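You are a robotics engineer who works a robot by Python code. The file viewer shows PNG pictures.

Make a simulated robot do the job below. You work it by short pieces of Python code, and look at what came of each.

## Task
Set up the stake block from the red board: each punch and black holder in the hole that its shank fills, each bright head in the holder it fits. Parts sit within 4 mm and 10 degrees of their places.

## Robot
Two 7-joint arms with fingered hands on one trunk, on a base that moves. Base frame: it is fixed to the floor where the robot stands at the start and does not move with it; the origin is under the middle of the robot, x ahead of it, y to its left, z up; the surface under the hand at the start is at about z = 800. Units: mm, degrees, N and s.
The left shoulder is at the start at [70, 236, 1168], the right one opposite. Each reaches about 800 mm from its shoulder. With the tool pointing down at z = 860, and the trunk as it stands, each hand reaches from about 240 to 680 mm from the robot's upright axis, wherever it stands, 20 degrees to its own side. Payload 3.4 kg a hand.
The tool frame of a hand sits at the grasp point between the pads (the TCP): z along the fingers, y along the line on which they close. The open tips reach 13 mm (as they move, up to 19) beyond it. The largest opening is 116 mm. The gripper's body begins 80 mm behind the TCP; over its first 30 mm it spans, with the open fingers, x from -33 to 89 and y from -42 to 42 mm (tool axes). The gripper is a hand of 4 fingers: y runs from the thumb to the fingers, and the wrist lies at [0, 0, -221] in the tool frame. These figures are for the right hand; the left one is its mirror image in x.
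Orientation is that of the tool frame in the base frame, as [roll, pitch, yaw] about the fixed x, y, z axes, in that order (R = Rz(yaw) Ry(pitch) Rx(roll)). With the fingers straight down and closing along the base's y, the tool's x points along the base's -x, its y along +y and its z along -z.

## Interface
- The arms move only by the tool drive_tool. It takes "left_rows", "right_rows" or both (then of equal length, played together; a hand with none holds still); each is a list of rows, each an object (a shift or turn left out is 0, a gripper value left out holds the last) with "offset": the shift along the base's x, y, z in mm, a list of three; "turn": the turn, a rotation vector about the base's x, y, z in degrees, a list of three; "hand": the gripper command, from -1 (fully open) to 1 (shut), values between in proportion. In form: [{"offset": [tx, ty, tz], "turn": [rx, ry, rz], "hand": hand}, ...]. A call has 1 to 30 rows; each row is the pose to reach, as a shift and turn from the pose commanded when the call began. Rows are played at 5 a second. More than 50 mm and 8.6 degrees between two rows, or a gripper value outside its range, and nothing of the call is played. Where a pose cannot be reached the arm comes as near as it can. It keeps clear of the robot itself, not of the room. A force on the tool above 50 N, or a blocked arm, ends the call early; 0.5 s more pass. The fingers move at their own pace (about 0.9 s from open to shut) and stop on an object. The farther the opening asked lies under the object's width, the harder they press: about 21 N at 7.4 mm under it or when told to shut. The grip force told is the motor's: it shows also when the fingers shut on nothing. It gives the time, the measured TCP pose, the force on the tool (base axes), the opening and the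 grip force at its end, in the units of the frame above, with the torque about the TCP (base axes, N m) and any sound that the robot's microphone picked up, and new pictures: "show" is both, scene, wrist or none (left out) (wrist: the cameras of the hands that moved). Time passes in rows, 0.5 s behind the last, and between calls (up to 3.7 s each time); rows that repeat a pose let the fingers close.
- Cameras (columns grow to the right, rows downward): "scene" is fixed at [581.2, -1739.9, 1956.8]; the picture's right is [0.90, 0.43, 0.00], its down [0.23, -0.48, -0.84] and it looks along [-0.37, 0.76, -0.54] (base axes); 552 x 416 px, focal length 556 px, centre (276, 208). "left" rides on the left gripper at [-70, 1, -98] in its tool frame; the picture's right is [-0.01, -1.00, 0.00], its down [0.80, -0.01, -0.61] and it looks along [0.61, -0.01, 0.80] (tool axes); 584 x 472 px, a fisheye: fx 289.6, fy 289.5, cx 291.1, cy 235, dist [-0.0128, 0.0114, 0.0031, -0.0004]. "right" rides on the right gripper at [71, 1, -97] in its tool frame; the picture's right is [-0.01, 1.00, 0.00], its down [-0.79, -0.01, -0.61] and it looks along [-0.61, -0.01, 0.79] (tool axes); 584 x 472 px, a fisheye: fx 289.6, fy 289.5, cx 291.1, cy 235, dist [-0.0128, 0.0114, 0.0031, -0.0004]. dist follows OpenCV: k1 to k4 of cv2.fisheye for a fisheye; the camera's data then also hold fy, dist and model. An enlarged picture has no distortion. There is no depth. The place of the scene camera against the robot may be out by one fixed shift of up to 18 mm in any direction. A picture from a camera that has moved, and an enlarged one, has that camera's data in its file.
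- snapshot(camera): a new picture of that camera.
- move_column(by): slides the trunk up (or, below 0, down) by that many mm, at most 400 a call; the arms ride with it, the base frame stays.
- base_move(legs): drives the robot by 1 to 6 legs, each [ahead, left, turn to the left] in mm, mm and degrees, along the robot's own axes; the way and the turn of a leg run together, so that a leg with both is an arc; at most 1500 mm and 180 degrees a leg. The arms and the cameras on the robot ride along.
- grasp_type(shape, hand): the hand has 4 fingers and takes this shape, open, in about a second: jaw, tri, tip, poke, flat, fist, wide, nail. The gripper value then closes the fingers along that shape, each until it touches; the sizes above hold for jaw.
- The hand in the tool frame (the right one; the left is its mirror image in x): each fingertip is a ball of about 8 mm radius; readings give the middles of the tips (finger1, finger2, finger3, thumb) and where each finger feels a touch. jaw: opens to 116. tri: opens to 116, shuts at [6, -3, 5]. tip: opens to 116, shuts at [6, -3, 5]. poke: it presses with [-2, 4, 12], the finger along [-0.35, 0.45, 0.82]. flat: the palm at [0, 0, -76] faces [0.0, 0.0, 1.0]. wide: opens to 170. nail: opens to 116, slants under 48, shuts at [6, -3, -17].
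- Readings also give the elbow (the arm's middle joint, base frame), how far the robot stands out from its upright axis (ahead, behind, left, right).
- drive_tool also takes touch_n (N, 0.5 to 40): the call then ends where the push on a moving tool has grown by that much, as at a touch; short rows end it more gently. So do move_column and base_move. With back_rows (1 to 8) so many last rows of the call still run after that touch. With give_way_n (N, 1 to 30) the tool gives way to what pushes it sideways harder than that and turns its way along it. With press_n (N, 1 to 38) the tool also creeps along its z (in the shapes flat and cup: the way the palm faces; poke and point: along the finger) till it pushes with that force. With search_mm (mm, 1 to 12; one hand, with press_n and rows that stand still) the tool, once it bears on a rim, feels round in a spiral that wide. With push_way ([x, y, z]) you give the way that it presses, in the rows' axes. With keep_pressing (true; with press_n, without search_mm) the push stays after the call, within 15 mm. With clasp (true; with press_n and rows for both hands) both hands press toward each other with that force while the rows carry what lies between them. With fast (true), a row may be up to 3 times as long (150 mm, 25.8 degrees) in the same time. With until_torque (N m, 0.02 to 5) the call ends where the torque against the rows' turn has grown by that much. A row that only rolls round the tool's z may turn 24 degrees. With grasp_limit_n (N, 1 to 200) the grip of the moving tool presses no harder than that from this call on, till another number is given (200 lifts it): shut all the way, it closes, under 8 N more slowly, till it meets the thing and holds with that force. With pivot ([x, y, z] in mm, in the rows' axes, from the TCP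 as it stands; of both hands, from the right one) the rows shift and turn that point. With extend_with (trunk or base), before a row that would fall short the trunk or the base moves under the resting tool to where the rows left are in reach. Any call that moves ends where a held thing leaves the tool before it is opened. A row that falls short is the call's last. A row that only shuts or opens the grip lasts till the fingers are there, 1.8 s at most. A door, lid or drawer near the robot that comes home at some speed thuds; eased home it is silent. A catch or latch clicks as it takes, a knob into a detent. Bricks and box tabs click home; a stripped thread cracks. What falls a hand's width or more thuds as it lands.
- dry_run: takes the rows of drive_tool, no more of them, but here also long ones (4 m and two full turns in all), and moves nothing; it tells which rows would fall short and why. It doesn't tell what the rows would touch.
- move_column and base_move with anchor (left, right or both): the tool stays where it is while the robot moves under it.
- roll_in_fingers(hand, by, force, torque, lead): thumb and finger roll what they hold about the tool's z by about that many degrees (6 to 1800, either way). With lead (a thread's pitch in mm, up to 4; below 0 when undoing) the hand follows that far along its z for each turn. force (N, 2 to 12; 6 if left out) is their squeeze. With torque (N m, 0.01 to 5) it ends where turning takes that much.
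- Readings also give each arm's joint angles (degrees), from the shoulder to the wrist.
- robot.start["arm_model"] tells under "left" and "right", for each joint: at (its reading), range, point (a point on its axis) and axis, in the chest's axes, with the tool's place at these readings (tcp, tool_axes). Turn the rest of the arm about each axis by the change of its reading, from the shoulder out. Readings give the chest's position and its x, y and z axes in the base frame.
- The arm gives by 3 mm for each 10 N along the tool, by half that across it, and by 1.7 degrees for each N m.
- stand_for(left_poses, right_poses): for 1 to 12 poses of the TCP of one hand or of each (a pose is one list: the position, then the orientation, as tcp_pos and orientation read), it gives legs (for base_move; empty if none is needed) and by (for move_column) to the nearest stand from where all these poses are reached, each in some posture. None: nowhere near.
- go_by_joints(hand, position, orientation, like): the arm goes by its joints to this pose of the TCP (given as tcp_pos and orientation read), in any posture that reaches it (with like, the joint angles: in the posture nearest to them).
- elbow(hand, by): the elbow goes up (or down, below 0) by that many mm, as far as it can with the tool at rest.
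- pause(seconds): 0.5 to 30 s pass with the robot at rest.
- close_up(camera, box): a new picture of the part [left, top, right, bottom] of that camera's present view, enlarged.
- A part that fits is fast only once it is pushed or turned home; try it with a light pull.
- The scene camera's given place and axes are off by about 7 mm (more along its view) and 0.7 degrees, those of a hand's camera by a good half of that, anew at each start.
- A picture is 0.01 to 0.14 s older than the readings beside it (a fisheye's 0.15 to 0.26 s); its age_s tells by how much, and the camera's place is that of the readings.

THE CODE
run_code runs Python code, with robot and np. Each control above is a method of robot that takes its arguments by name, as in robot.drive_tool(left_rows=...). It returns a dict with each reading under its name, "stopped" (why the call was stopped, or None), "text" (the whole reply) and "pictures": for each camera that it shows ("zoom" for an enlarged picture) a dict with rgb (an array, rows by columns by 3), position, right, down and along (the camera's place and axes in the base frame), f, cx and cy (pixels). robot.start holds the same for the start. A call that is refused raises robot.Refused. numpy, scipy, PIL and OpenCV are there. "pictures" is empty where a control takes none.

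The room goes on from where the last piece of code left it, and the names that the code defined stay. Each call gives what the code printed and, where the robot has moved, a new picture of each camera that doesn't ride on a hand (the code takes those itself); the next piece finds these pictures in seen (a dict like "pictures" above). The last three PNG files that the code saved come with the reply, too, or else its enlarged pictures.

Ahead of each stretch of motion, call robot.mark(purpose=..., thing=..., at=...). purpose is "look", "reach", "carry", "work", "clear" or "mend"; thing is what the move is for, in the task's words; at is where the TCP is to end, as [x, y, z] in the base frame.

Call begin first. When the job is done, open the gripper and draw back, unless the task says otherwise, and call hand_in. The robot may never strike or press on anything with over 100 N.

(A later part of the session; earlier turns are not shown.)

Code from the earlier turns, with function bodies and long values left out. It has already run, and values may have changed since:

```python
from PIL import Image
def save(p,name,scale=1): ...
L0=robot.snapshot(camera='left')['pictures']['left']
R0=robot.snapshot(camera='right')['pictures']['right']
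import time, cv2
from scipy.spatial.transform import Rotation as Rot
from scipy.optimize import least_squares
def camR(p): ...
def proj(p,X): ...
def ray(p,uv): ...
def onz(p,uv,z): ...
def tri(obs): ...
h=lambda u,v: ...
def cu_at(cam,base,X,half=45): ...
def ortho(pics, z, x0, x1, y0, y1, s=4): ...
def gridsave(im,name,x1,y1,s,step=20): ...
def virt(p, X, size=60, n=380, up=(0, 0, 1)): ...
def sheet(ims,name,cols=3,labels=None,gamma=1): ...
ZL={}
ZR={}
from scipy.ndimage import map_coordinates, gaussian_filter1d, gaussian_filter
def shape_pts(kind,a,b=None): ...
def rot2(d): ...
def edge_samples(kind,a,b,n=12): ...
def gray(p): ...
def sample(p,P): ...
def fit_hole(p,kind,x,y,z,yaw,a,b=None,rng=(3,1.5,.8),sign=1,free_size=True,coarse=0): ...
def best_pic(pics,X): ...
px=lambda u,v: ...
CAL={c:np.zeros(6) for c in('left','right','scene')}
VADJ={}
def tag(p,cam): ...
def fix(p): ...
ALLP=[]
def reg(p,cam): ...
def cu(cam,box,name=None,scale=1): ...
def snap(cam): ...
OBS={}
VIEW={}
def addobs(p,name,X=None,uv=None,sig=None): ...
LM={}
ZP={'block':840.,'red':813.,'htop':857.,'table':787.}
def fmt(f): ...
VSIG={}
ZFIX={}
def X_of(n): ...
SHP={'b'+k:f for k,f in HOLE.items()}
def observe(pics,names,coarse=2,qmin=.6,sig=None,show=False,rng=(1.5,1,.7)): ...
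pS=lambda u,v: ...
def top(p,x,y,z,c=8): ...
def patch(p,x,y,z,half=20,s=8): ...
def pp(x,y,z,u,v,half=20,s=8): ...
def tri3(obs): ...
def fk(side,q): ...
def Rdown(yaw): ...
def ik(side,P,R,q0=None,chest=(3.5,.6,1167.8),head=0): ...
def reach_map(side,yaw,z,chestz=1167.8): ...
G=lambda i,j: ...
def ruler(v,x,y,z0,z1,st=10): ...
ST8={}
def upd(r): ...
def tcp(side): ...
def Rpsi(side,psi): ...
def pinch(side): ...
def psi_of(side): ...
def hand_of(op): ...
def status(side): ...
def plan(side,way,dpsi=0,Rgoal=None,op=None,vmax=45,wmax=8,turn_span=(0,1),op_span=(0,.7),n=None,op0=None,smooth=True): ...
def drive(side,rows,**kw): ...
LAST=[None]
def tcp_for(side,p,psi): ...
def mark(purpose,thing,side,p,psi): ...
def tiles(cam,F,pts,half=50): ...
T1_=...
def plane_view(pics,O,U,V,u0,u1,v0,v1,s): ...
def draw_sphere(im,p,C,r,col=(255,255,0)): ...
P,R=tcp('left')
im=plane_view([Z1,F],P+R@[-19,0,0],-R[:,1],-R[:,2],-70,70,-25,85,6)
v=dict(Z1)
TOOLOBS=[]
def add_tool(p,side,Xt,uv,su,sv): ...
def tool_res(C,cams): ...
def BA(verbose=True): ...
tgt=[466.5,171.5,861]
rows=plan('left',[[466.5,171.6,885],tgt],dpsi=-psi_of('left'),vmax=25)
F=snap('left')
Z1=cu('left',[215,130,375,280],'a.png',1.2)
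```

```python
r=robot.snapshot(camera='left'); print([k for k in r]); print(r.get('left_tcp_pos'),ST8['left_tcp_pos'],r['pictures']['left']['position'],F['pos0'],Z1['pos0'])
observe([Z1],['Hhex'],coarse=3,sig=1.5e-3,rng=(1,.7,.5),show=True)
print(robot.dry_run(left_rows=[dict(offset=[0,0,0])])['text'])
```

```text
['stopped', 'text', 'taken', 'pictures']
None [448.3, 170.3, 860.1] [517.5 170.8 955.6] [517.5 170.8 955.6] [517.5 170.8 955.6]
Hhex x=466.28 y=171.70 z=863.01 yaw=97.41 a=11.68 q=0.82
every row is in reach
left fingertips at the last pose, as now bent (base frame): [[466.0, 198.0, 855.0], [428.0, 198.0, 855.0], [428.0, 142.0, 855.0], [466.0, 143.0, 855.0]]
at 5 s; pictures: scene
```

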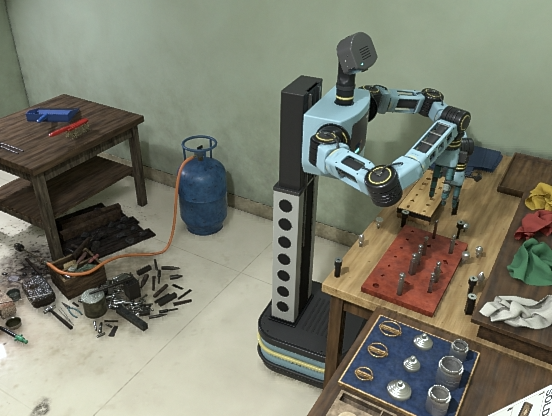

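```python
HE={}
for side,p in(('left',L0),('right',R0)):
    P=np.array(robot.start[side+'_tcp_pos']); R=Rot.from_euler('xyz',robot.start[side+'_orientation'],degrees=True).as_matrix()
    HE[side]=(R.T@(p['pos0']-P),R.T@p['R0'])
    with np.printoptions(precision=4): print(HE[side])
def tcp_of(p):
    c0,Rt=HE[p['cam']]; R=p['R0']@Rt.T; return p['pos0']-R@c0,R
with np.printoptions(precision=2):
    for p in(T1_[0],F):
        P,R=tcp_of(p); print(P,Rot.from_matrix(R).as_euler('xyz',degrees=True),P+R@[-19,0,0])
print(LAST[0]['text'])
```

```text
(array([-69.3272,   1.0213, -98.1211]), array([[-0.0116,  0.7949,  0.6066],
       [-0.9999, -0.0094, -0.0067],
       [ 0.0003, -0.6066,  0.795 ]]))
(array([ 70.169 ,   1.9689, -96.7744]), array([[-0.0098, -0.7935, -0.6084],
       [ 0.9999, -0.0054, -0.009 ],
       [ 0.0038, -0.6085,  0.7936]]))
[446.14 176.23 914.37] [-179.98   -0.07  179.84] [465.14 176.18 914.34]
[447.86 169.96 857.7 ] [-179.98   -0.18  179.83] [466.86 169.91 857.64]
time_s: 4.8
left_tcp_pos: [448.3, 170.3, 860.1]
left_orientation: [-180.0, -0.2, 179.9]
left_contact_force: [0.2, 0.0, -1.0]
left_ft_torque: [0.02, 0.02, -0.01]
left_opening: 38.6
left_gripper_force: 0.0
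left_shape: tip
left_fingertips: [[-19.1, 27.8, 5.3], [18.5, 27.9, 5.0], [18.6, -27.7, 5.1], [-18.8, -27.6, 5.0]]
left_joint angles: [80.4, 47.2, -93.6, 106.9, -99.4, 81.8, -29.4]
left_elbow: [276.0, 418.2, 1128.0]
right_tcp_pos: [435.7, -145.2, 1083.5]
right_orientation: [179.9, -0.1, -180.0]
right_contact_force: [0.1, 0.0, -0.4]
right_ft_torque: [0.01, -0.02, -0.01]
right_opening: 115.7
right_gripper_force: 0.1
right_shape: jaw
right_fingertips: [[18.6, 66.4, 5.0], [-18.9, 65.8, 5.1], [-18.3, -66.0, 5.1], [19.4, -66.3, 5.3]]
right_joint angles: [88.4, 38.5, -63.0, 104.8, -84.3, 115.4, 157.2]
right_elbow: [300.2, -387.9, 1176.1]
left joints allow a turn about the tool's z of: [140.0, -200.0]
trunk travel left (down, up): [-675.0, 265.0]
robot x, y, heading: [1.6, 0.5, -0.1]
stands out: [544.0, 263.0, 482.0, 459.0]
chest position: [3.6, 0.2, 1166.1]
chest axes: [[1.0, 0.0, -0.0029], [0.0, 1.0, -0.0001], [0.0029, 0.0001, 1.0]]
at 5 s; pictures: none, as the robot has not moved
```

```python
TOOLOBS=[(s,*HE[s],Xt,d,su,sv) for s,c0,R0t,Xt,d,su,sv in TOOLOBS]
def add_tool(p,side,Xt,uv,su,sv): TOOLOBS.append((side,*HE[side],np.array(Xt,float),ray(p,uv)[0]@camR(p),su,sv))
def sync(side):
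    F=snap(side); P,R=tcp_of(F); ST8[side+'_tcp_pos']=list(P); ST8[side+'_orientation']=list(Rot.from_matrix(R).as_euler('xyz',degrees=True)); return F
BA(); print({n:X_of(n) for n in('Hhex','Hrect','Htri','bT3')})
F=sync('left'); status('left')
Z1=cu('left',[205,130,385,290]); P,R=tcp('left')
def up2(p,k=2):
    v={a:b for a,b in p.items() if a!='_g'}; v['rgb']=cv2.resize(p['rgb'],None,fx=k,fy=k,interpolation=cv2.INTER_CUBIC); v['f']=p['f']*k; v['cx']=(p['cx']+.5)*k-.5; v['cy']=(p['cy']+.5)*k-.5; return v
v=up2(Z1,1.5)
for t in ST8['left_fingertips']: draw_sphere(v['rgb'],v,P+R@[np.sign(t[0])*19,t[1],5],8)
save(v,'a.png')
```

```text
left [ 2.48 -4.32  3.31  0.21  0.11  0.38] sd [0.29 0.79 1.73 0.08 0.09 0.12]
right [-3.06  3.95 -0.4   0.01  0.26 -0.06] sd [0.74 1.73 1.19 0.12 0.11 0.12]
{'block': 839.7, 'red': 815.6, 'htop': 861.6, 'table': 796.0} rms 0.31 view rms [0.11 0.03 0.02 0.02 0.01 0.02] bad [] tool [ 0.74 -0.76 -0.47 -0.3 ]
{'Hhex': array([468.5, 170.8, 861.6]), 'Hrect': array([509.4,  20.5, 861.6]), 'Htri': array([316.4,   3.1, 861.6]), 'bT3': array([403.5, 372.6, 839.7])}
left t 4.8 pinch [466.86 169.91 857.64] psi -0.17 z-axis tilt [-0.18 -0.02] F [0.2, 0.0, -1.0] open 38.6 grip 0.0 stopped None 
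   q [80.4, 47.2, -93.6, 106.9, -99.4, 81.8, -29.4] tips [[-19.1, 27.8, 5.3], [18.5, 27.9, 5.0], [18.6, -27.7, 5.1], [-18.8, -27.6, 5.0]]
at 5 s; pictures: a.png
```

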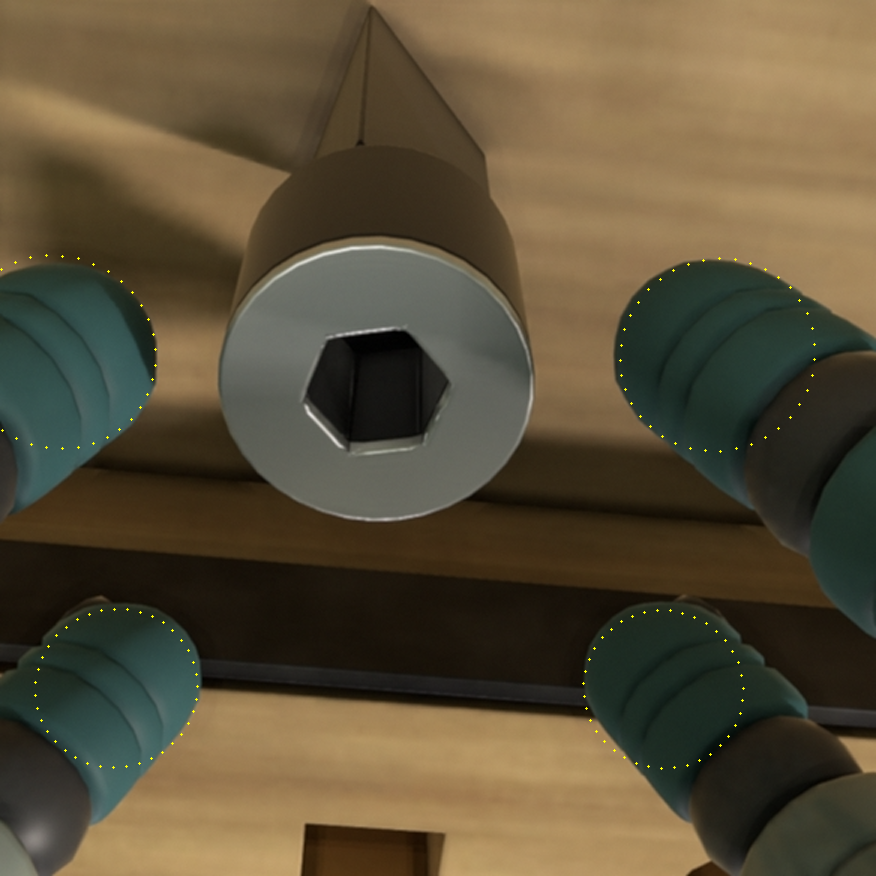

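```python
d=[float(v) for v in np.array([468.5,170.8,859.2])-pinch('left')]
r=drive('left',[dict(offset=d),dict(offset=d),dict(offset=d,hand=hand_of(17))]); F=sync('left'); status('left'); print(r['text'][:900])
Z2=cu('left',[205,130,385,290]); P,R=tcp('left')
print(fmt(fit_hole(Z2,'hex',*X_of('Hhex'),97.5,11.68,coarse=3,rng=(1,.7,.5))))
v=up2(Z2,1.5)
for t in ST8['left_fingertips']: draw_sphere(v['rgb'],v,P+R@t,8)
save(v,'a.png')
```

```text
left t 6.7 pinch [468.35 169.72 858.4 ] psi -0.15 z-axis tilt [-0.24 -0.11] F [1.6, -0.1, 0.4] open 19.2 grip 8.0 stopped None 
   q [80.5, 47.2, -93.4, 106.6, -99.3, 81.9, -29.7] tips [[-19.2, 18.1, 3.9], [19.5, 6.2, 0.5], [18.4, -6.6, -0.4], [-18.3, -17.0, 4.2]]
time_s: 6.7
left_tcp_pos: [449.2, 171.6, 861.4]
left_orientation: [-180.0, -0.2, 179.9]
left_contact_force: [1.6, -0.1, 0.4]
left_mean force: [0.09, 0.15, 0.21]
left_ft_torque: [-0.01, 0.03, -0.01]
left_opening: 19.2
left_gripper_force: 8.0
left_shape: tip
left_fingertips: [[-19.2, 18.1, 3.9], [19.5, 6.2, 0.5], [18.4, -6.6, -0.4], [-18.3, -17.0, 4.2]]
left_touch: [[-17.6, 13.4, 3.5], -, -, [-18.4, -12.3, 4.2]]
left_joint angles: [80.5, 47.2, -93.4, 106.6, -99.3, 81.9, -29.7]
left_elbow: [278.4, 415.5, 1130.0]
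right_tcp_pos: [435.8, -145.2, 1083.5]
right_orientation: [179.9, -0.1, -180.0]
right_contact_force: [0.4, -0.8, 0.1]
right_mean force: [0.12, 0.06, 0.15]
right_ft_torque: [0.0, 0.0, 0.02]
right_opening: 115.7
right_gripper_force: 0.0
right_shape: jaw
right_fingertips: [[18.6, 66.4, 5.0], [-18.9, 65.8, 5.1], [-18.3, -66.0, 5.1], [19.4, -66.3, 5.3]]
right_joint angles: [88.4, 38.5, -
x=467.68 y=170.84 z=861.58 yaw=98.68 a=11.64 q=0.78
at 7 s; pictures: scene, a.png
```

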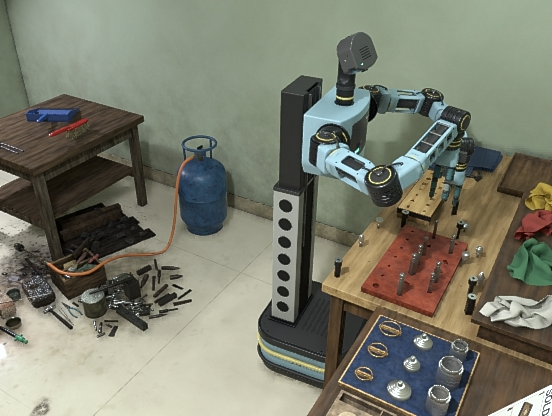

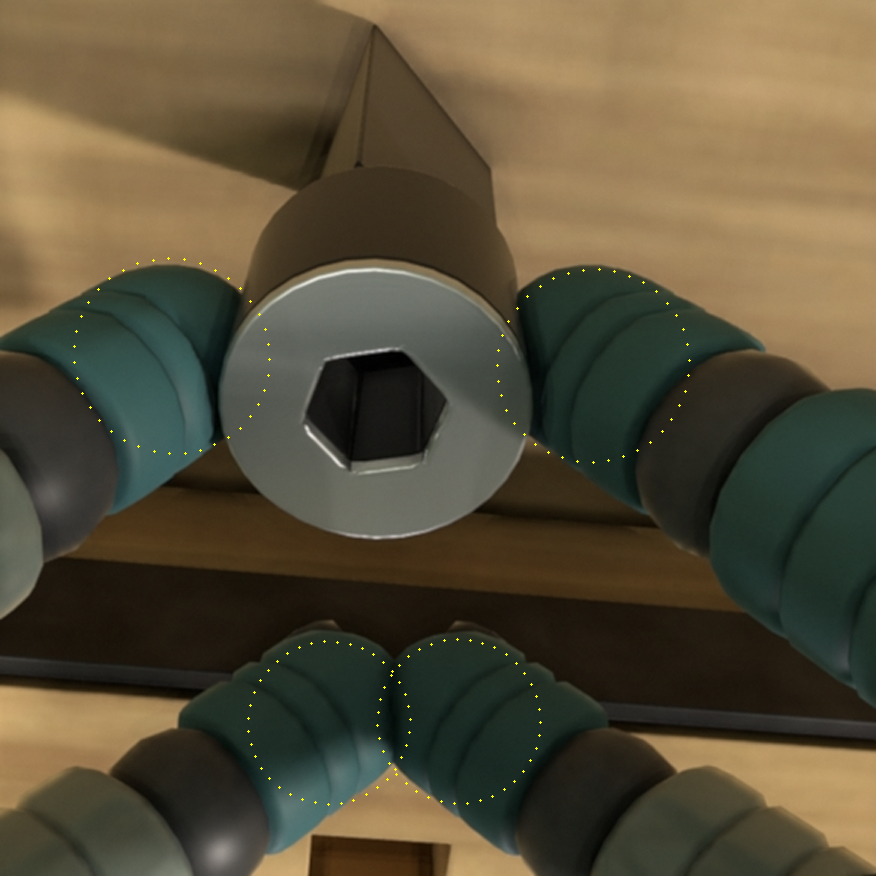

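```python
print(Z1['pos0'],Z2['pos0'],Z1['R0'][:,2]*1000,Z2['R0'][:,2]*1000)
Fs=[p for p in ALLP if p['cam']=='left' and p.get('model')=='fisheye']
print([ (p['pos0']) for p in Fs])
for p in Fs[-2:]:
    for n in('bS3','bR1','bT3','Hrect','rhT','rhX'):
        f=SHP[n]; X=X_of(n); g=fit_hole(p,f['kind'],*X,f['yaw'],f['a'],f['b'],coarse=3,free_size=False,rng=(2,1.5,1.2))
        if g: print(n,'%.2f %.2f q %.2f'%(g['x']-X[0],g['y']-X[1],g['q']))
    print()
r=robot.snapshot(camera='left'); print(r['text'],r['taken'])
print(LAST[0]['text'][900:])
```

```text
[517.5 170.8 955.6] [519.1 170.8 956.3] [-609.1   -5.1 -793.1] [-610.    -6.7 -792.4]
[array([ 579.3,  184.4, 1207.6]), array([ 515.6,  177.1, 1012.4]), array([517.5, 170.8, 955.6]), array([517.5, 170.8, 955.6]), array([519.1, 170.8, 956.3])]
bS3 1.96 -0.26 q 0.35
bR1 1.36 0.01 q 0.27
bT3 3.12 -1.91 q 0.28
rhT 1.14 2.02 q 0.33
rhX 0.73 3.12 q 0.17

bS3 -0.92 -0.84 q 0.35
bR1 -1.69 -0.82 q 0.35
bT3 0.57 -1.51 q 0.39
rhT -0.03 0.12 q 0.28
rhX -1.13 -0.37 q 0.21

taken 
63.0, 104.8, -84.3, 115.4, 157.2]
right_elbow: [300.2, -387.9, 1176.1]
left joints allow a turn about the tool's z of: [140.0, -200.0]
trunk travel left (down, up): [-675.0, 265.0]
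robot x, y, heading: [1.6, 0.5, -0.1]
stands out: [545.0, 263.0, 482.0, 459.0]
chest position: [3.7, 0.2, 1166.1]
chest axes: [[1.0, 0.0, -0.003], [0.0, 1.0, -0.0002], [0.003, 0.0002, 1.0]]
at 7 s; pictures: none, as the robot has not moved
```

```python
for n in('bS3','bT3','Hrect','rT3'):
    p=cu_at('left',F,X_of(n),35); f=SHP[n]; X=X_of(n); g=fit_hole(p,f['kind'],*X,f['yaw'],f['a'],f['b'],coarse=3,free_size=False,rng=(1,.7,.5))
    if g: print(n,'%.2f %.2f q %.2f'%(g['x']-X[0],g['y']-X[1],g['q']))
save(F,'a.png',1.5)
print([ (k[0][:4],k[1]) for k in OBS if k[0][0]=='left' and k[0][3]<1100])
```

```text
bS3 -1.08 -0.90 q 1.00
bT3 -0.77 -1.44 q 0.67
Hrect -1.08 -0.87 q 0.35
rT3 -1.58 -1.45 q 0.31
[(('left', np.float64(515.6), np.float64(177.1), np.float64(1012.4)), 'bS3'), (('left', np.float64(515.6), np.float64(177.1), np.float64(1012.4)), 'bR1'), (('left', np.float64(515.6), np.float64(177.1), np.float64(1012.4)), 'bT3'), (('left', np.float64(515.6), np.float64(177.1), np.float64(1012.4)), 'rhT'), (('left', np.float64(515.6), np.float64(177.1), np.float64(1012.4)), 'rhX'), (('left', np.float64(515.6), np.float64(177.1), np.float64(1012.4)), 'rhS'), (('left', np.float64(515.6), np.float64(177.1), np.float64(1012.4)), 'rT3'), (('left', np.float64(515.6), np.float64(177.1), np.float64(1012.4)), 'Hhex'), (('left', np.float64(515.6), np.float64(177.1), np.float64(1012.4)), 'Hrect'), (('left', np.float64(517.5), np.float64(170.8), np.float64(955.6)), 'Hhex')]
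at 7 s; pictures: a.png
```

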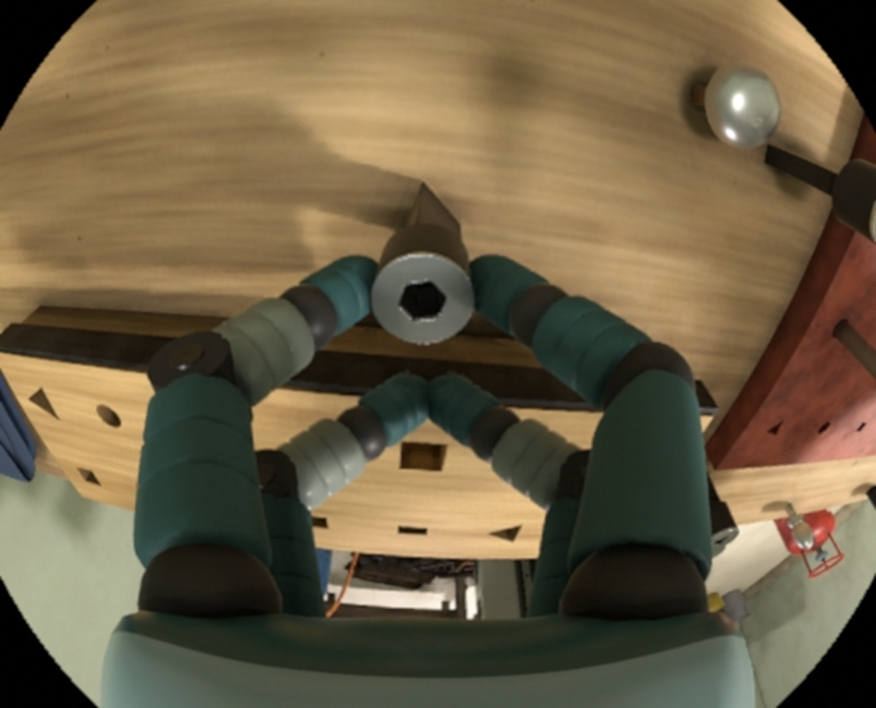

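```python
class DD(dict):
    def get(self,k,d=None): return dict.get(self,k,[.6]*3+[.08]*3)
VSIG=DD()
def refresh_shapes():
    v=X_of('bT3')-X_of('bT1')+X_of('bS2')-X_of('bR2'); y=np.degrees(np.arctan2(v[1],v[0]))
    for n in SHP:
        if n[0]=='b' and SHP[n]['kind']!='round': SHP[n]['yaw']=y
    return y
BYAW=refresh_shapes(); print(BYAW)
H=X_of('bT3'); dps=BYAW-120-8.7
off=rot2(dps)@np.array([-.7,1.1]); tgt=[H[0]-off[0],H[1]-off[1],914]
mark('carry','black holder with the hex socket','left',[tgt[0],tgt[1],876],dps)
p=pinch('left')
rows=plan('left',[[p[0],p[1],885],[p[0]-3,p[1]+15,920],[tgt[0]+8,tgt[1]-30,926],tgt],dpsi=dps,turn_span=(.12,.95),vmax=35); print(len(rows))
r=drive('left',rows,show='wrist'); status('left'); print(tcp_of(reg(r['pictures']['left'],'left'))[0],r['left_tcp_pos']); F=sync('left'); status('left')
save(F,'a.png',1.5)
Z3=cu('left',[215,90,365,240],'b.png',1.5)
```

```text
84.15279853042358
10
left t 9.3 pinch [401.02 374.75 916.9 ] psi -44.20 z-axis tilt [ 0.22 -0.21] F [-0.2, 0.7, -1.0] open 18.5 grip 7.0 stopped None 
   q [83.2, 88.4, -88.4, 117.4, -92.5, 85.1, -105.1] tips [[-19.2, 19.2, 3.5], [19.3, 8.3, 0.8], [19.3, -8.4, 0.2], [-18.3, -17.0, 4.2]]
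[388.1 385.7 915.5] [387.4, 388.0, 916.8]
left t 9.3 pinch [401.65 372.46 915.55] psi -44.31 z-axis tilt [ 0.16 -0.21] F [-0.2, 0.7, -1.0] open 18.5 grip 7.0 stopped None 
   q [83.2, 88.4, -88.4, 117.4, -92.5, 85.1, -105.1] tips [[-19.2, 19.2, 3.5], [19.3, 8.3, 0.8], [19.3, -8.4, 0.2], [-18.3, -17.0, 4.2]]
at 9 s; pictures: scene, a.png, b.png
```

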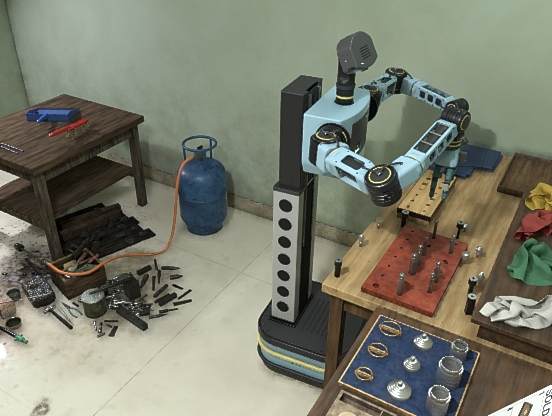

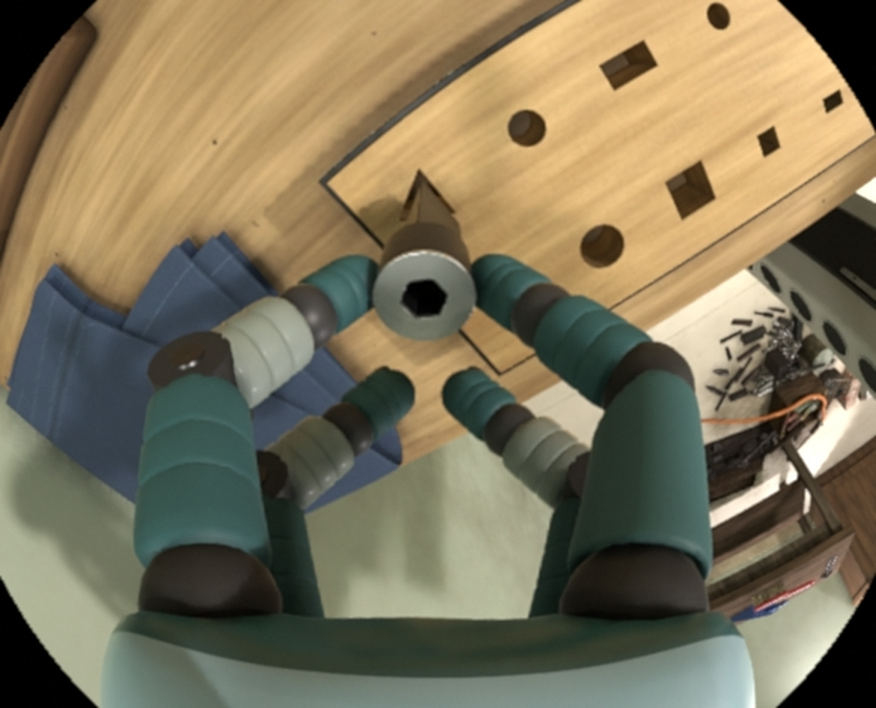

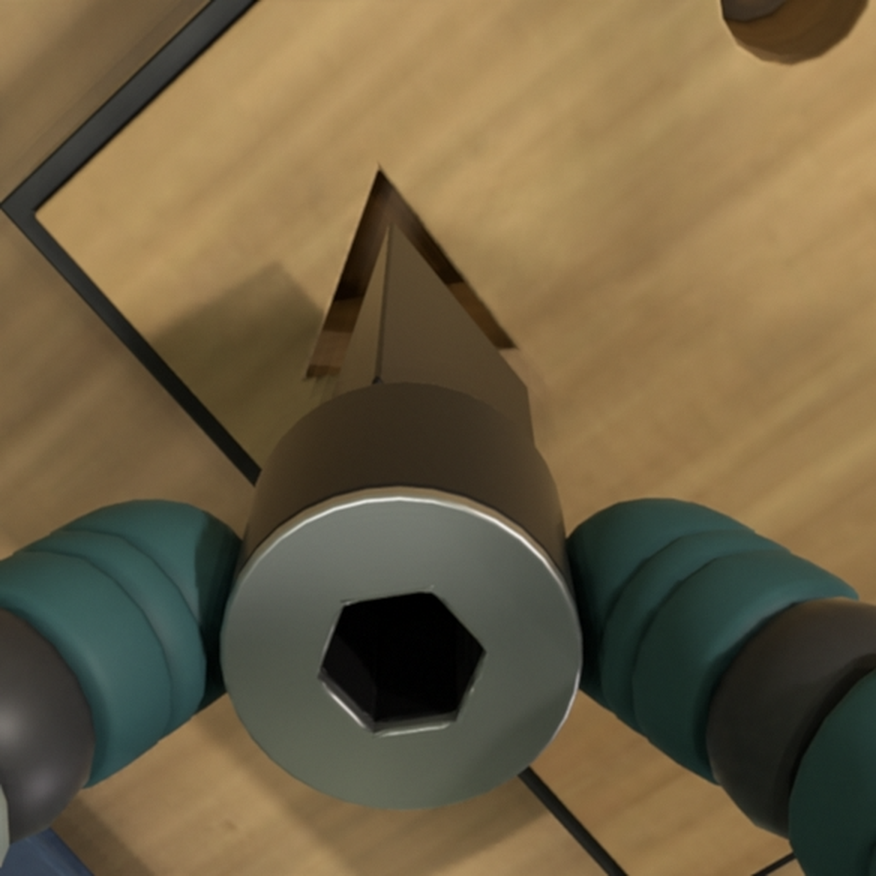

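```python
def rgbf(p):
    if '_c' not in p: p['_c']=np.sqrt(p['rgb'].astype(np.float32)+4)
    return p['_c']
def inside_poly(Q,poly,m=0):
    E=np.roll(poly,-1,0)-poly; N=np.c_[E[:,1],-E[:,0]]; N/=np.linalg.norm(N,axis=1)[:,None]
    return (((Q[...,None,:]-poly)*N).sum(-1)<-m).all(-1)
def part_edges(M,c):
    """edge samples (points, tangents) in the part frame as seen from c; M: kind,a,b,L (shank), prof [(z,r)], rings [(z,r)]"""
    S=[];T=[];K=[]
    def seg(p,q,tag,step=1.5):
        n=max(3,int(np.linalg.norm(q-p)/step)); d=(q-p)/np.linalg.norm(q-p)
        for t in np.linspace(.1,.9,n): S.append(p+t*(q-p));T.append(d);K.append(tag)
    def ring(z,r,tag,n=48):
        for t in np.arange(n)*2*np.pi/n: S.append(np.array([r*np.cos(t),r*np.sin(t),z]));T.append(np.array([-np.sin(t),np.cos(t),0]));K.append(tag)
    L=M['L']; prof=list(M['prof'])
    if M['kind']=='round':
        ring(0,M['a']/2,'foot',32); profs=[[(0,M['a']/2),(L,M['a']/2)],prof]
    else:
        P=shape_pts(M['kind'],M['a'],M.get('b')); Q=np.roll(P,-1,0); profs=[prof]
        for p,q in zip(P,Q):
            seg(np.r_[p,0],np.r_[q,0],'foot',M.get('step',1.)); seg(np.r_[p,0],np.r_[p,L],'side',M.get('step',1.)*2)
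            if M.get('shoulder'): seg(np.r_[p,L],np.r_[q,L],'sh')
    for z,r in M.get('rings',[]): ring(z,r,'ring')
    az=np.arctan2(c[1],c[0]); D=np.hypot(c[0],c[1])
    for pr in profs:
        for (z0,r0),(z1,r1) in zip(pr[:-1],pr[1:]):
            ln=np.hypot(z1-z0,r1-r0)
            if ln<1e-6: continue
            nr,nz=(z1-z0)/ln,-(r1-r0)/ln
            if abs(nr)<1e-6: continue
            n=max(1,int(ln/1.5))
            for t in (np.arange(n)+.5)/n:
                z=z0+t*(z1-z0); r=r0+t*(r1-r0); cs=(nr*r-nz*(c[2]-z))/(nr*D)
                if abs(cs)<1:
                    for sg in(1,-1):
                        th=az+sg*np.arccos(cs); X=np.array([r*np.cos(th),r*np.sin(th),z]); nn=np.array([nr*np.cos(th),nr*np.sin(th),nz])
                        tt=np.cross(nn,X-c); S.append(X);T.append(tt/np.linalg.norm(tt));K.append('sil')
    return np.array(S),np.array(T),np.array(K)
def part_inside(M,Q,m=.15):
    pr=np.array(M['prof']); z=Q[...,2]; r=np.hypot(Q[...,0],Q[...,1])
    a=(z>pr[0,0]+m)&(z<pr[-1,0]-m)&(r<np.interp(z,pr[:,0],pr[:,1])-m)
    b=(z>m)&(z<M['L']+m)&((r<M['a']/2-m) if M['kind']=='round' else inside_poly(Q[...,:2],shape_pts(M['kind'],M['a'],M.get('b')),m))
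    return a|b
def finger_balls(side):
    P,R=tcp(side); B=[]
    for t in ST8[side+'_fingertips']:
        s=np.sign(t[1]); t=np.array(t)
        for k in np.linspace(0,1,5): B.append((P+R@(t+k*np.array([0,s*8,-14])),9.))
        for k in np.linspace(.2,1,5): B.append((P+R@(t+np.array([0,s*8,-14])+k*np.array([0,s*17,-21])),10.5))
    return B
def pose_R(v): return Rot.from_rotvec(np.radians([-v[4],v[3],0])).as_matrix()@Rot.from_euler('z',v[5],degrees=True).as_matrix()
def vis_samples(M,v,p,balls=(),zmin=None):
    R=pose_R(v); c=R.T@(p['position']-v[:3]); S,T,K=part_edges(M,c)
    d=c-S; d/=np.linalg.norm(d,axis=1)[:,None]; Q=S[:,None]+d[:,None]*np.r_[np.arange(.4,10,.4),np.arange(10,110,1.)][None,:,None]
    ok=~part_inside(M,Q).any(1); W=S@R.T+v[:3]; dw=d@R.T
    for C,r in balls:
        t=np.maximum(((C-W)*dw).sum(1),0); ok&=np.linalg.norm(W+t[:,None]*dw-C,axis=1)>r
    if zmin is not None: ok&=W[:,2]>zmin
    uv=proj(p,W); H,Wd=p['rgb'].shape[:2]; ok&=(uv[:,0]>5)&(uv[:,0]<Wd-5)&(uv[:,1]>5)&(uv[:,1]<H-5)
    return S[ok],T[ok],K[ok]
def fit_part(M,v,pics,sd=(5,5,5,3,3,10),rng=(2,1.2,.7,.5),balls=(),zmin=None,free=(),use=None,v0=None):
    v=np.array(v,float); v0=v.copy() if v0 is None else np.array(v0,float); sd=np.array(sd,float)
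    for rg in rng:
        data=[]
        for p in pics:
            S,T,K=vis_samples(M,v,p,balls,zmin)
            if use is not None: k=np.isin(K,use); S,T,K=S[k],T[k],K[k]
            if not len(S): continue
            R=pose_R(v); W=S@R.T+v[:3]; uv=proj(p,W); t=proj(p,W+.1*T@R.T)-uv; t/=np.linalg.norm(t,axis=1)[:,None]; n=np.c_[-t[:,1],t[:,0]]
            sc=np.linalg.norm(proj(p,W+.1*np.cross(T@R.T,(W-p['position'])/np.linalg.norm(W-p['position'],axis=1)[:,None]))-uv,axis=1)*10; s0=np.median(sc)
            r=max(rg*s0,1.5); ts=np.arange(-r-3,r+3.01,.25); G=0
            for o in(-1.5,0,1.5):
                U=uv[:,None]+ts[None,:,None]*n[:,None]+o*t[:,None]; G=G+np.stack([map_coordinates(rgbf(p)[...,c],[U[...,1],U[...,0]],order=1,mode='nearest') for c in range(3)],-1)/3
            Dm=np.linalg.norm(gaussian_filter1d(G,4,axis=1,order=1,mode='nearest'),axis=2)*4; Dw=Dm*np.exp(-.5*(ts/r)**2*1.5); Dw[:,:12]=0;Dw[:,-12:]=0
            k=Dw.argmax(1)
            for _ in range(6): i=np.arange(len(k)); k=np.clip(k+(Dm[i,np.minimum(k+1,len(ts)-1)]>Dm[i,k])-(Dm[i,k-1]>Dm[i,k]).astype(int),1,len(ts)-2)
            w=np.clip(Dm[np.arange(len(k)),k]/.35,0,1)/np.maximum(.12*sc,.35)
            data.append((p,S,uv+ts[k][:,None]*n,n,w,K,sc))
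        def res(u):
            R=pose_R(u); out=[]
            for p,S,E,n,w,K,sc in data:
                r=((proj(p,S@R.T+u[:3])-E)*n).sum(1)*w; out.append(np.sign(r)*np.sqrt(np.log1p(r*r))*.6)
            return np.concatenate(out+[(u-v0)/sd])
        s=least_squares(res,v); v=s.x
    R=pose_R(v); info={}
    for i,(p,S,E,n,w,K,sc) in enumerate(data):
        e=np.abs(((proj(p,S@R.T+v[:3])-E)*n).sum(1))/sc
        for k in set(K): info[str(i)+str(k)]='%d/%d'%((e[K==k]<.25).sum(),(K==k).sum())
    return v,np.sqrt(np.diag(np.linalg.inv(s.jac.T@s.jac))),info
def overlay(M,v,p,size=70,n=560,balls=(),zmin=None,centre=None,holes=(),up=None,gamma=.75):
    c=centre if centre is not None else v[:3]+pose_R(v)@[0,0,M['prof'][-1][0]/2]
    w=virt(p,c,size,n); im=(255*(w['rgb']/255.)**gamma).astype(np.uint8); S,T,K=vis_samples(M,v,p,balls,zmin)
    if len(S):
        for u in proj(w,S@pose_R(v).T+v[:3]): cv2.circle(im,(int(round(u[0])),int(round(u[1]))),1,(255,255,0),-1)
    for nme in holes:
        f=SHP[nme]; X=X_of(nme); Q=shape_pts(f['kind'],f['a'],f['b'])@rot2(f['yaw']).T+X[:2]
        for u in proj(w,np.c_[Q,np.full(len(Q),X[2])]): cv2.circle(im,(int(round(u[0])),int(round(u[1]))),2,(0,255,255),-1)
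    return im
def holder(kind,a,b=None): return dict(kind=kind,a=a,b=b,L=44.,prof=[(44,13),(65.3,13),(66,12.3)],rings=[(44,13),(65.3,13)])
MOD={'Hhex':holder('tri',21.6),'Htri':holder('tri',17.1),'Hrect':holder('rect',17.5,8.2),'Hdia':holder('rect',21.7,10.5),'Hsq':holder('rect',19.6),'Hround':holder('round',19.7)}
# register this view
TB=[cu_at('left',F,X_of(n),38) for n in('bO2','bR3','bO4','bS4','bS1')]
observe(TB,['bO2','bR3','bO4','bS4','bS1','bO1','bR1'],coarse=4,show=True,sig=7e-4); BA()
# the holder as it stood, then in the hand
v,sd,info=fit_part(MOD['Hhex'],[*X_of('Hhex')[:2],ZP['htop']-66,0,0,7.5],[ZL['Hhex'],ZR['Hhex'],T1_[0],Z1]); print(v,sd,info)
ims=[overlay(MOD['Hhex'],v,p,n=450) for p in(ZR['Hhex'],Z1)]
p=pinch('left'); v,sd,info=fit_part(MOD['Hhex'],[p[0],p[1],p[2]-62.5,0,0,-35.5],[Z3],balls=finger_balls('left'))
with np.printoptions(precision=2): print(v,sd,info,X_of('bT3'),refresh_shapes())
sheet(ims+[overlay(MOD['Hhex'],v,Z3,n=450,balls=finger_balls('left'),holes=['bT3'])],'a.png')
```

```text
bO2 x=398.28 y=324.05 z=839.66 yaw=-0.00 a=15.24 q=1.00
bR3 x=393.31 y=274.26 z=839.66 yaw=84.16 a=23.28 b=12.09 q=1.00
bO4 x=336.39 y=330.37 z=839.66 yaw=0.00 a=21.50 q=0.92
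bS4 x=331.53 y=280.51 z=839.66 yaw=84.26 a=21.24 q=1.00
bS1 x=326.52 y=230.90 z=839.66 yaw=84.34 a=11.88 q=1.00
left [ 2.52 -4.41  2.48  0.25  0.09  0.4 ] sd [0.28 0.75 1.37 0.09 0.1  0.1 ]
right [-3.07  4.13 -0.49  0.01  0.26 -0.04] sd [1.07 1.61 1.29 0.13 0.11 0.12]
{'block': 839.8, 'red': 815.8, 'htop': 861.7, 'table': 796.0} rms 0.32 view rms [0.2  0.15 0.13 0.02 0.02 0.02] bad [] tool [ 0.77 -0.52 -0.37 -0.23]
[468.8 170.7 795.8  -0.3   0.7   7.3] [0.  0.  0.1 0.  0.  0.1] {'0foot': '35/36', '0ring': '29/72', '0sil': '11/28', '0side': '4/22', '1side': '36/54', '1ring': '33/74', '1sil': '11/30', '1foot': '35/42', '2foot': '18/25', '2ring': '37/70', '2sil': '18/28', '2side': '2/22', '3foot': '38/40', '3ring': '38/70', '3sil': '22/28', '3side': '12/27'}
[401.97 372.92 849.19  -1.18   1.53 -33.65] [0.08 0.08 0.27 0.09 0.09 0.2 ] {'0foot': '40/42', '0ring': '42/58', '0sil': '4/9', '0side': '21/29'} [403.93 373.15 839.8 ] 84.14189071271977
at 9 s; pictures: a.png
```

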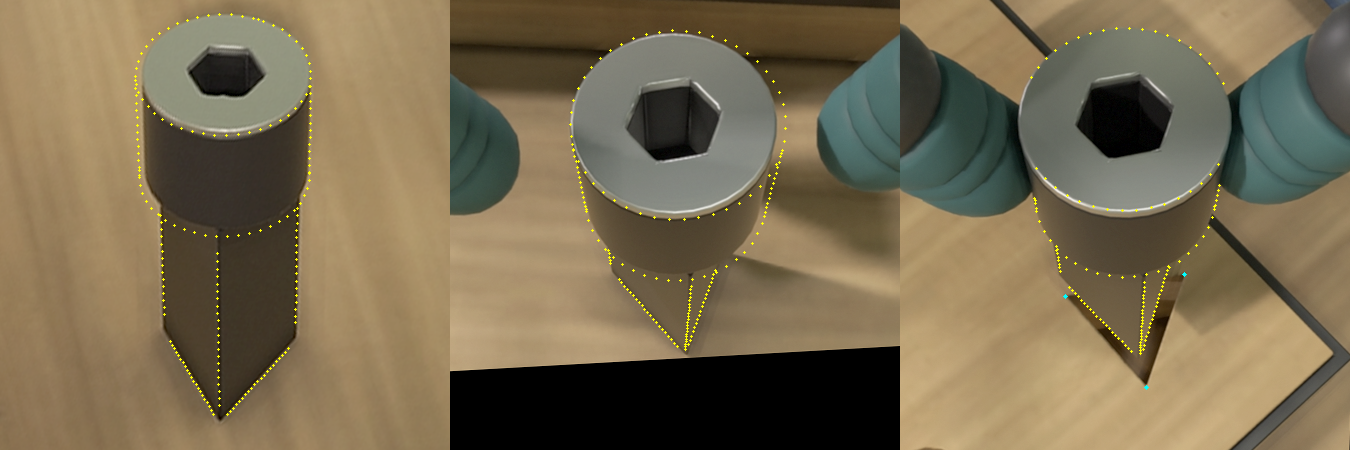

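```python
def holder(kind,a,b=None,R=12.5,L=44.,Ht=66.): return dict(kind=kind,a=a,b=b,L=L,prof=[(L,R),(Ht-.6,R),(Ht,R-.6)],rings=[(L,R),(Ht-.6,R)])
def score(info): 
    a=np.array([[int(x) for x in s.split('/')] for s in info.values()]); return a[:,0].sum()/a[:,1].sum()
pics=[ZL['Hhex'],ZR['Hhex'],T1_[0],Z1]
for R_,a,L,Ht in[(12.3,21.6,44,66),(12.5,21.6,44,66),(12.7,21.6,44,66),(12.5,21.3,44,66),(12.5,21.9,44,66),(12.5,21.6,43,66),(12.5,21.6,45,66),(12.5,21.6,44,65),(12.5,21.6,44,67)]:
    M=holder('tri',a,None,R_,L,Ht); v,sd,info=fit_part(M,[*X_of('Hhex')[:2],ZP['htop']-Ht,0,0,7.5],pics,sd=(5,5,5,.01,.01,10),rng=(1,.6,.5))
    with np.printoptions(precision=2): print(R_,a,L,Ht,v,'%.2f'%score(info))
```

```text
12.3 21.6 44 66 [468.72 170.78 796.26  -0.     0.01   7.3 ] 0.69
12.5 21.6 44 66 [468.73 170.84 796.05  -0.     0.     7.02] 0.72
12.7 21.6 44 66 [468.77 170.74 796.05  -0.     0.     7.47] 0.58
12.5 21.3 44 66 [468.71 170.86 795.89  -0.     0.     7.03] 0.67
12.5 21.9 44 66 [468.75 170.85 796.17  -0.     0.     6.95] 0.77
12.5 21.6 43 66 [468.73 170.84 796.01  -0.     0.     7.02] 0.70
12.5 21.6 45 66 [468.75 170.85 796.09  -0.     0.     6.96] 0.77
12.5 21.6 44 65 [468.66 170.84 796.73  -0.     0.     7.05] 0.69
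12.5 21.6 44 67 [468.83 170.91 795.32  -0.    -0.     6.65] 0.68
at 9 s; pictures: none, as the robot has not moved
```

```python
for R_,a,L,Ht in[(12.4,21.9,45,66),(12.4,22.1,45,66),(12.4,21.9,46,66),(12.4,21.9,45,65.5),(12.4,22.1,45,65),(12.5,22.1,45,65)]:
    M=holder('tri',a,None,R_,L,Ht); v,sd,info=fit_part(M,[*X_of('Hhex')[:2],ZP['htop']-Ht,0,0,7.5],pics,sd=(5,5,5,.01,.01,10),rng=(1,.6,.5))
    p=pinch('left'); v2,sd,info2=fit_part(M,[p[0],p[1],p[2]-62.5,0,0,-35.5],[Z3],balls=finger_balls('left'))
    with np.printoptions(precision=2): print(R_,a,L,Ht,v,'%.2f'%score(info),'held',v2,'%.2f'%score(info2))
def holder(kind,a,b=None,R=12.4,L=45.,Ht=65.5): return dict(kind=kind,a=a,b=b,L=L,prof=[(L,R),(Ht-.6,R),(Ht,R-.6)],rings=[(L,R),(Ht-.6,R)])
MOD={'Hhex':holder('tri',21.9),'Htri':holder('tri',17.3),'Hrect':holder('rect',17.6,8.3),'Hdia':holder('rect',21.8,10.6),'Hsq':holder('rect',19.7),'Hround':holder('round',20)}
v,sd,info=fit_part(MOD['Hhex'],[p[0],p[1],p[2]-62.5,0,0,-35.5],[Z3],balls=finger_balls('left'))
sheet([overlay(MOD['Hhex'],v,Z3,n=600,size=60,balls=finger_balls('left'),holes=['bT3'])],'a.png',1)
with np.printoptions(precision=2): print(v,pinch('left'),VADJ[Z3['vid']])
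```

```text
12.4 21.9 45 66 [468.77 170.84 796.28  -0.     0.     7.04] 0.81 held [402.48 372.3  853.16  -0.21   0.4  -33.91] 0.95
12.4 22.1 45 66 [468.78 170.87 796.34  -0.     0.     6.93] 0.81 held [402.38 372.42 852.96  -0.15   0.4  -34.17] 0.93
12.4 21.9 46 66 [468.76 170.84 796.17  -0.     0.     7.  ] 0.75 held [402.59 372.2  853.85   0.11   0.07 -34.1 ] 0.93
12.4 21.9 45 65.5 [468.75 170.81 796.31  -0.     0.     7.07] 0.81 held [402.62 372.17 853.91  -0.19   0.4  -34.04] 0.96
12.4 22.1 45 65 [468.76 170.82 796.48  -0.     0.     7.16] 0.77 held [402.64 372.07 854.76  -0.01   0.26 -34.14] 0.88
12.5 22.1 45 65 [468.73 170.84 796.62  -0.     0.     6.89] 0.79 held [402.54 372.21 854.04  -0.17   0.46 -34.15] 0.86
[402.62 372.17 853.91  -0.19   0.4  -34.04] [401.65 372.46 915.55] [ 0.07 -0.18 -0.17  0.03  0.01  0.04]
at 9 s; pictures: a.png
```

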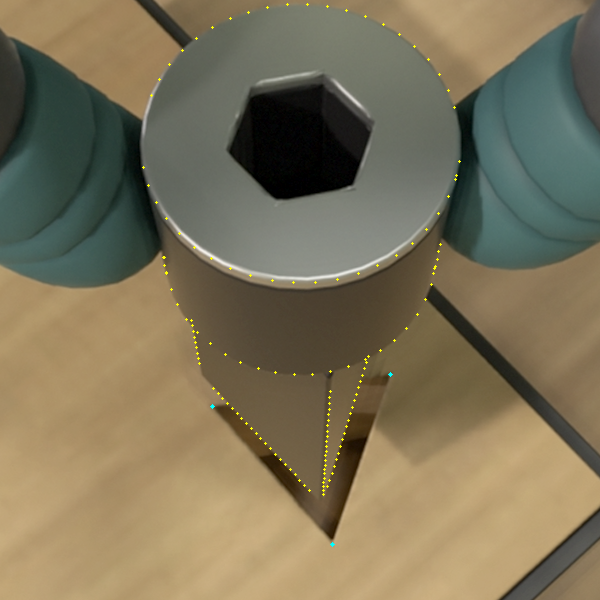

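```python
def insert_rows(side,v,H,yaw,depth,level=True,extra=3.):
    """v: pose of the held part's foot; H: centre of the hole's mouth; yaw: wanted yaw of the part"""
    P0,R0=tcp(side); foot=np.array(v[:3])
    dR=Rot.from_matrix(Rot.from_euler('z',yaw,degrees=True).as_matrix()@pose_R(v).T) if level else Rot.from_euler('z',yaw-v[5],degrees=True)
    gap=foot[2]-H[2]; zs=[]; z=gap
    while z>3.6: z=max(3.5,z-4.5); zs.append(z)
    if len(zs)<2: zs=[min(gap,3.5)]*2
    na=len(zs); zs+=[2,0.5,-1,-3]; z=-3
    while z>-(depth-2.5): z=max(z-5,-(depth-2.5)); zs.append(z)
    while z>-(depth+extra): z-=1.4; zs.append(z)
    rows=[]
    for i,z in enumerate(zs):
        k=min(1,(i+1)/max(1,na-1)); r=Rot.from_rotvec(dR.as_rotvec()*k)
        f=np.r_[foot[:2]+k*(np.array(H[:2])-foot[:2]),H[2]+z]; p=f+r.as_matrix()@(P0-foot)
        rows.append(dict(offset=[float(x) for x in p-P0],turn=[float(x) for x in np.degrees(r.as_rotvec())]))
    return rows
z0=pinch('left')[2]; vh=v.copy()
rows=insert_rows('left',v,X_of('bT3'),BYAW-120,26.5); print(len(rows))
r=drive('left',rows,touch_n=3); F=sync('left'); status('left'); print('foot now',v[2]+pinch('left')[2]-z0, r['left_ft_torque'])
Z4=cu('left',[215,90,365,240]); p=pinch('left')
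v2,sd,info=fit_part(MOD['Hhex'],[*X_of('bT3')[:2],v[2]+p[2]-z0,0,0,BYAW-120],[Z4],balls=finger_balls('left'),zmin=ZP['block']+.5)
with np.printoptions(precision=2): print(v2,sd,info)
sheet([overlay(MOD['Hhex'],v2,Z4,n=500,size=60,balls=finger_balls('left'),holes=['bT3'],zmin=ZP['block'])],'a.png',1)
```

```text
16
STOPPED stopped in row 7 (left hand): the force on the tool changed by as much as was asked; the commanded pose now lies on the row's line, as far along as the tool got
left t 11.1 pinch [404.04 373.83 902.38] psi -46.24 z-axis tilt [0.23 0.23] F [0.0, 0.2, -0.2] open 19.6 grip 3.1 stopped stopped in row 7 (left hand): the force on the tool changed by as much as was asked; the commanded pose now lies on the row's line, as far along as the tool got 
   q [81.8, 87.5, -89.1, 116.5, -94.1, 83.5, -106.8] tips [[-19.2, 19.2, 3.5], [19.6, 13.4, 2.6], [19.0, -14.7, 3.4], [-19.3, -19.1, 4.5]]
foot now 840.7442260135188 [-0.01, 0.03, 0.01]
[406.45 375.49 841.2   -1.83  -1.1  -35.07] [0.07 0.06 0.19 0.08 0.07 0.12] {'0foot': '36/42', '0ring': '63/71', '0sil': '12/13', '0side': '28/30'}
at 11 s; pictures: scene, a.png
```

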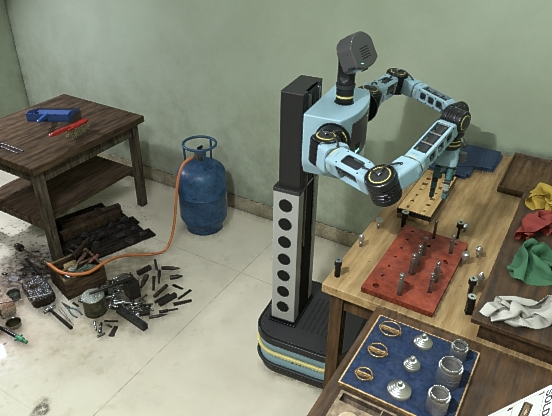

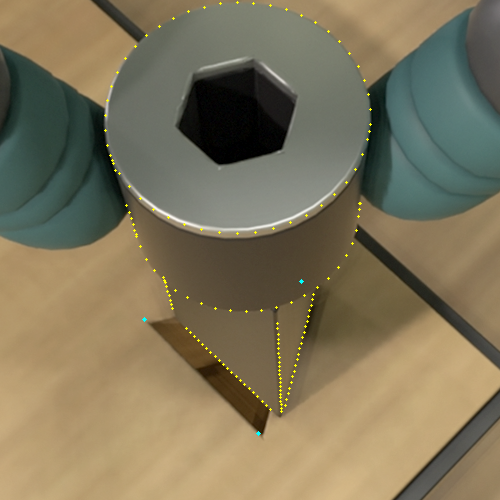

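```python
mark('mend','black holder with the hex socket','left',[403,373,876],-46)
r=drive('left',[dict(offset=[-1.5,-1.5,4],hand=1.0),dict(offset=[-1.5,-1.5,4],hand=1.0)]); F=sync('left'); status('left')
def register(side,F,names,half=36,show=False):
    """fix this view's own pose on the known holes"""
    TB=[cu_at(side,F,X_of(n),half) for n in names]
    for it,c in enumerate((3,0)):
        data=[]
        for n,p in zip(names,TB):
            f=SHP[n]; X=X_of(n); g=fit_hole(p,f['kind'],*X,f['yaw'],f['a'],f['b'],coarse=c,free_size=False,rng=(1,.7,.5))
            if g and g['q']>.55:
                addobs(p,n,[g['x'],g['y'],X[2]],sig=7e-4); data.append((X,OBS[(p['vid'],n)][0]))
                if show and it==0: print(n,'%.2f %.2f q%.2f'%(g['x']-X[0],g['y']-X[1],g['q']),end='; ')
        def res(a):
            c=CAL[side]+a; R=F['R0']@Rot.from_rotvec(np.radians(c[3:])).as_matrix(); P=F['pos0']+F['R0']@c[:3]
            out=[]
            for X,d in data: e=R.T@(X-P); D=np.linalg.norm(e); out+=list((e-d*D)/.12)
            return np.r_[out,a/VSIG.get(F['vid'])]
        s=least_squares(res,np.zeros(6),loss='soft_l1'); VADJ[F['vid']]=s.x
        for p in ALLP:
            if p['vid']==F['vid']: fix(p)
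    with np.printoptions(precision=2): print('registered on',len(data),'adj',s.x,'max res %.2f'%(np.abs(s.fun[:-6]).max()*.12 if data else 0))
    return TB
register('left',F,['bO2','bR3','bO4','bS4'],show=True)
Z4=cu('left',[215,90,365,240]); p=pinch('left')
v,sd,info=fit_part(MOD['Hhex'],[404,373,845,0,0,BYAW-120],[Z4],balls=finger_balls('left'),rng=(3,2,1,.6,.5))
with np.printoptions(precision=2): print(v,sd,info,X_of('bT3'))
sheet([overlay(MOD['Hhex'],v,Z4,n=500,size=60,balls=finger_balls('left'),holes=['bT3'],zmin=ZP['block'])],'a.png',1)
```

```text
left t 12.5 pinch [402.16 370.66 907.82] psi -46.12 z-axis tilt [0.28 0.34] F [-0.7, -1.5, -1.8] open 17.7 grip 20.9 stopped None 
   q [82.1, 87.6, -88.6, 117.3, -93.9, 84.2, -106.1] tips [[-18.9, 18.4, 3.9], [19.2, 4.1, 0.6], [19.3, -5.4, -0.1], [-19.6, -15.4, 3.5]]
bO2 -0.09 -1.20 q1.00; bR3 -0.13 -1.31 q1.00; bO4 -0.22 -1.25 q1.00; bS4 -0.17 -1.35 q1.00; registered on 4 adj [-0.78  0.42  0.65 -0.03 -0.04  0.01] max res 0.03
[404.3  373.46 846.49  -1.27  -0.74 -31.43] [0.1  0.09 0.22 0.11 0.1  0.24] {'0foot': '23/41', '0ring': '51/60', '0side': '14/33'} [403.93 373.15 839.8 ]
at 13 s; pictures: scene, a.png
```

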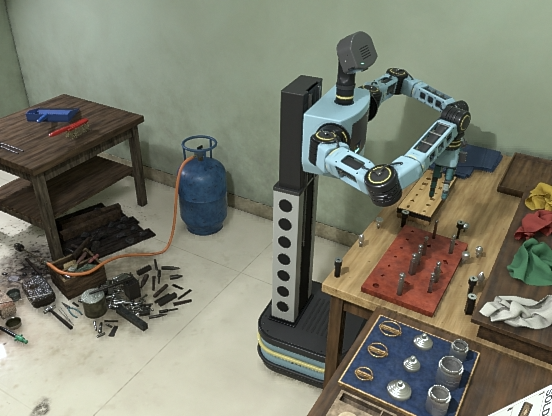

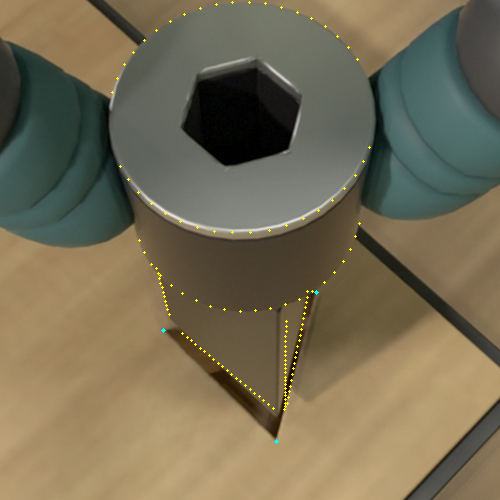

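```python
def fit_multi(M,v,pics,spread=(1.5,1.5),yaws=(0,),pivot=55,show=True,**kw):
    kw.setdefault('rng',(1.5,.8,.5,.4)); out=[]
    v1,_,_=fit_part(M,v,pics,**{**kw,'rng':(3,2,1,.6)})
    for base in(v1,np.array(v,float)):
      for dx,dy in((0,0),(1,0),(-1,0),(0,1),(0,-1)):
        for dyaw in yaws:
            u=np.array(base,float); u[5]=v[5]+dyaw; d=np.array([dx*spread[0],dy*spread[1]]); u[:2]+=d; u[3:5]-=np.degrees(d/pivot)
            try: w,sd,info=fit_part(M,u,pics,v0=v,**kw); out.append((score(info),w,sd,info))
            except Exception as e: pass
    out.sort(key=lambda o:-o[0])
    if show:
        with np.printoptions(precision=2):
            for o in out[:3]: print('%.2f'%o[0],o[1])
            print(out[0][2],out[0][3])
    return out[0][1]
v=fit_multi(MOD['Hhex'],[404,373,846,0,0,BYAW-120],[Z4],balls=finger_balls('left'))
sheet([overlay(MOD['Hhex'],v,Z4,n=500,size=60,balls=finger_balls('left'),holes=['bT3'],zmin=ZP['block'])],'a.png',1)
```

```text
0.95 [403.96 373.29 846.51  -0.87  -0.58 -34.14]
0.95 [403.96 373.29 846.52  -0.87  -0.58 -34.12]
0.95 [403.96 373.29 846.51  -0.87  -0.58 -34.14]
[0.06 0.06 0.22 0.08 0.08 0.13] {'0foot': '41/42', '0ring': '59/59', '0side': '26/31'}
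at 13 s; pictures: a.png
```

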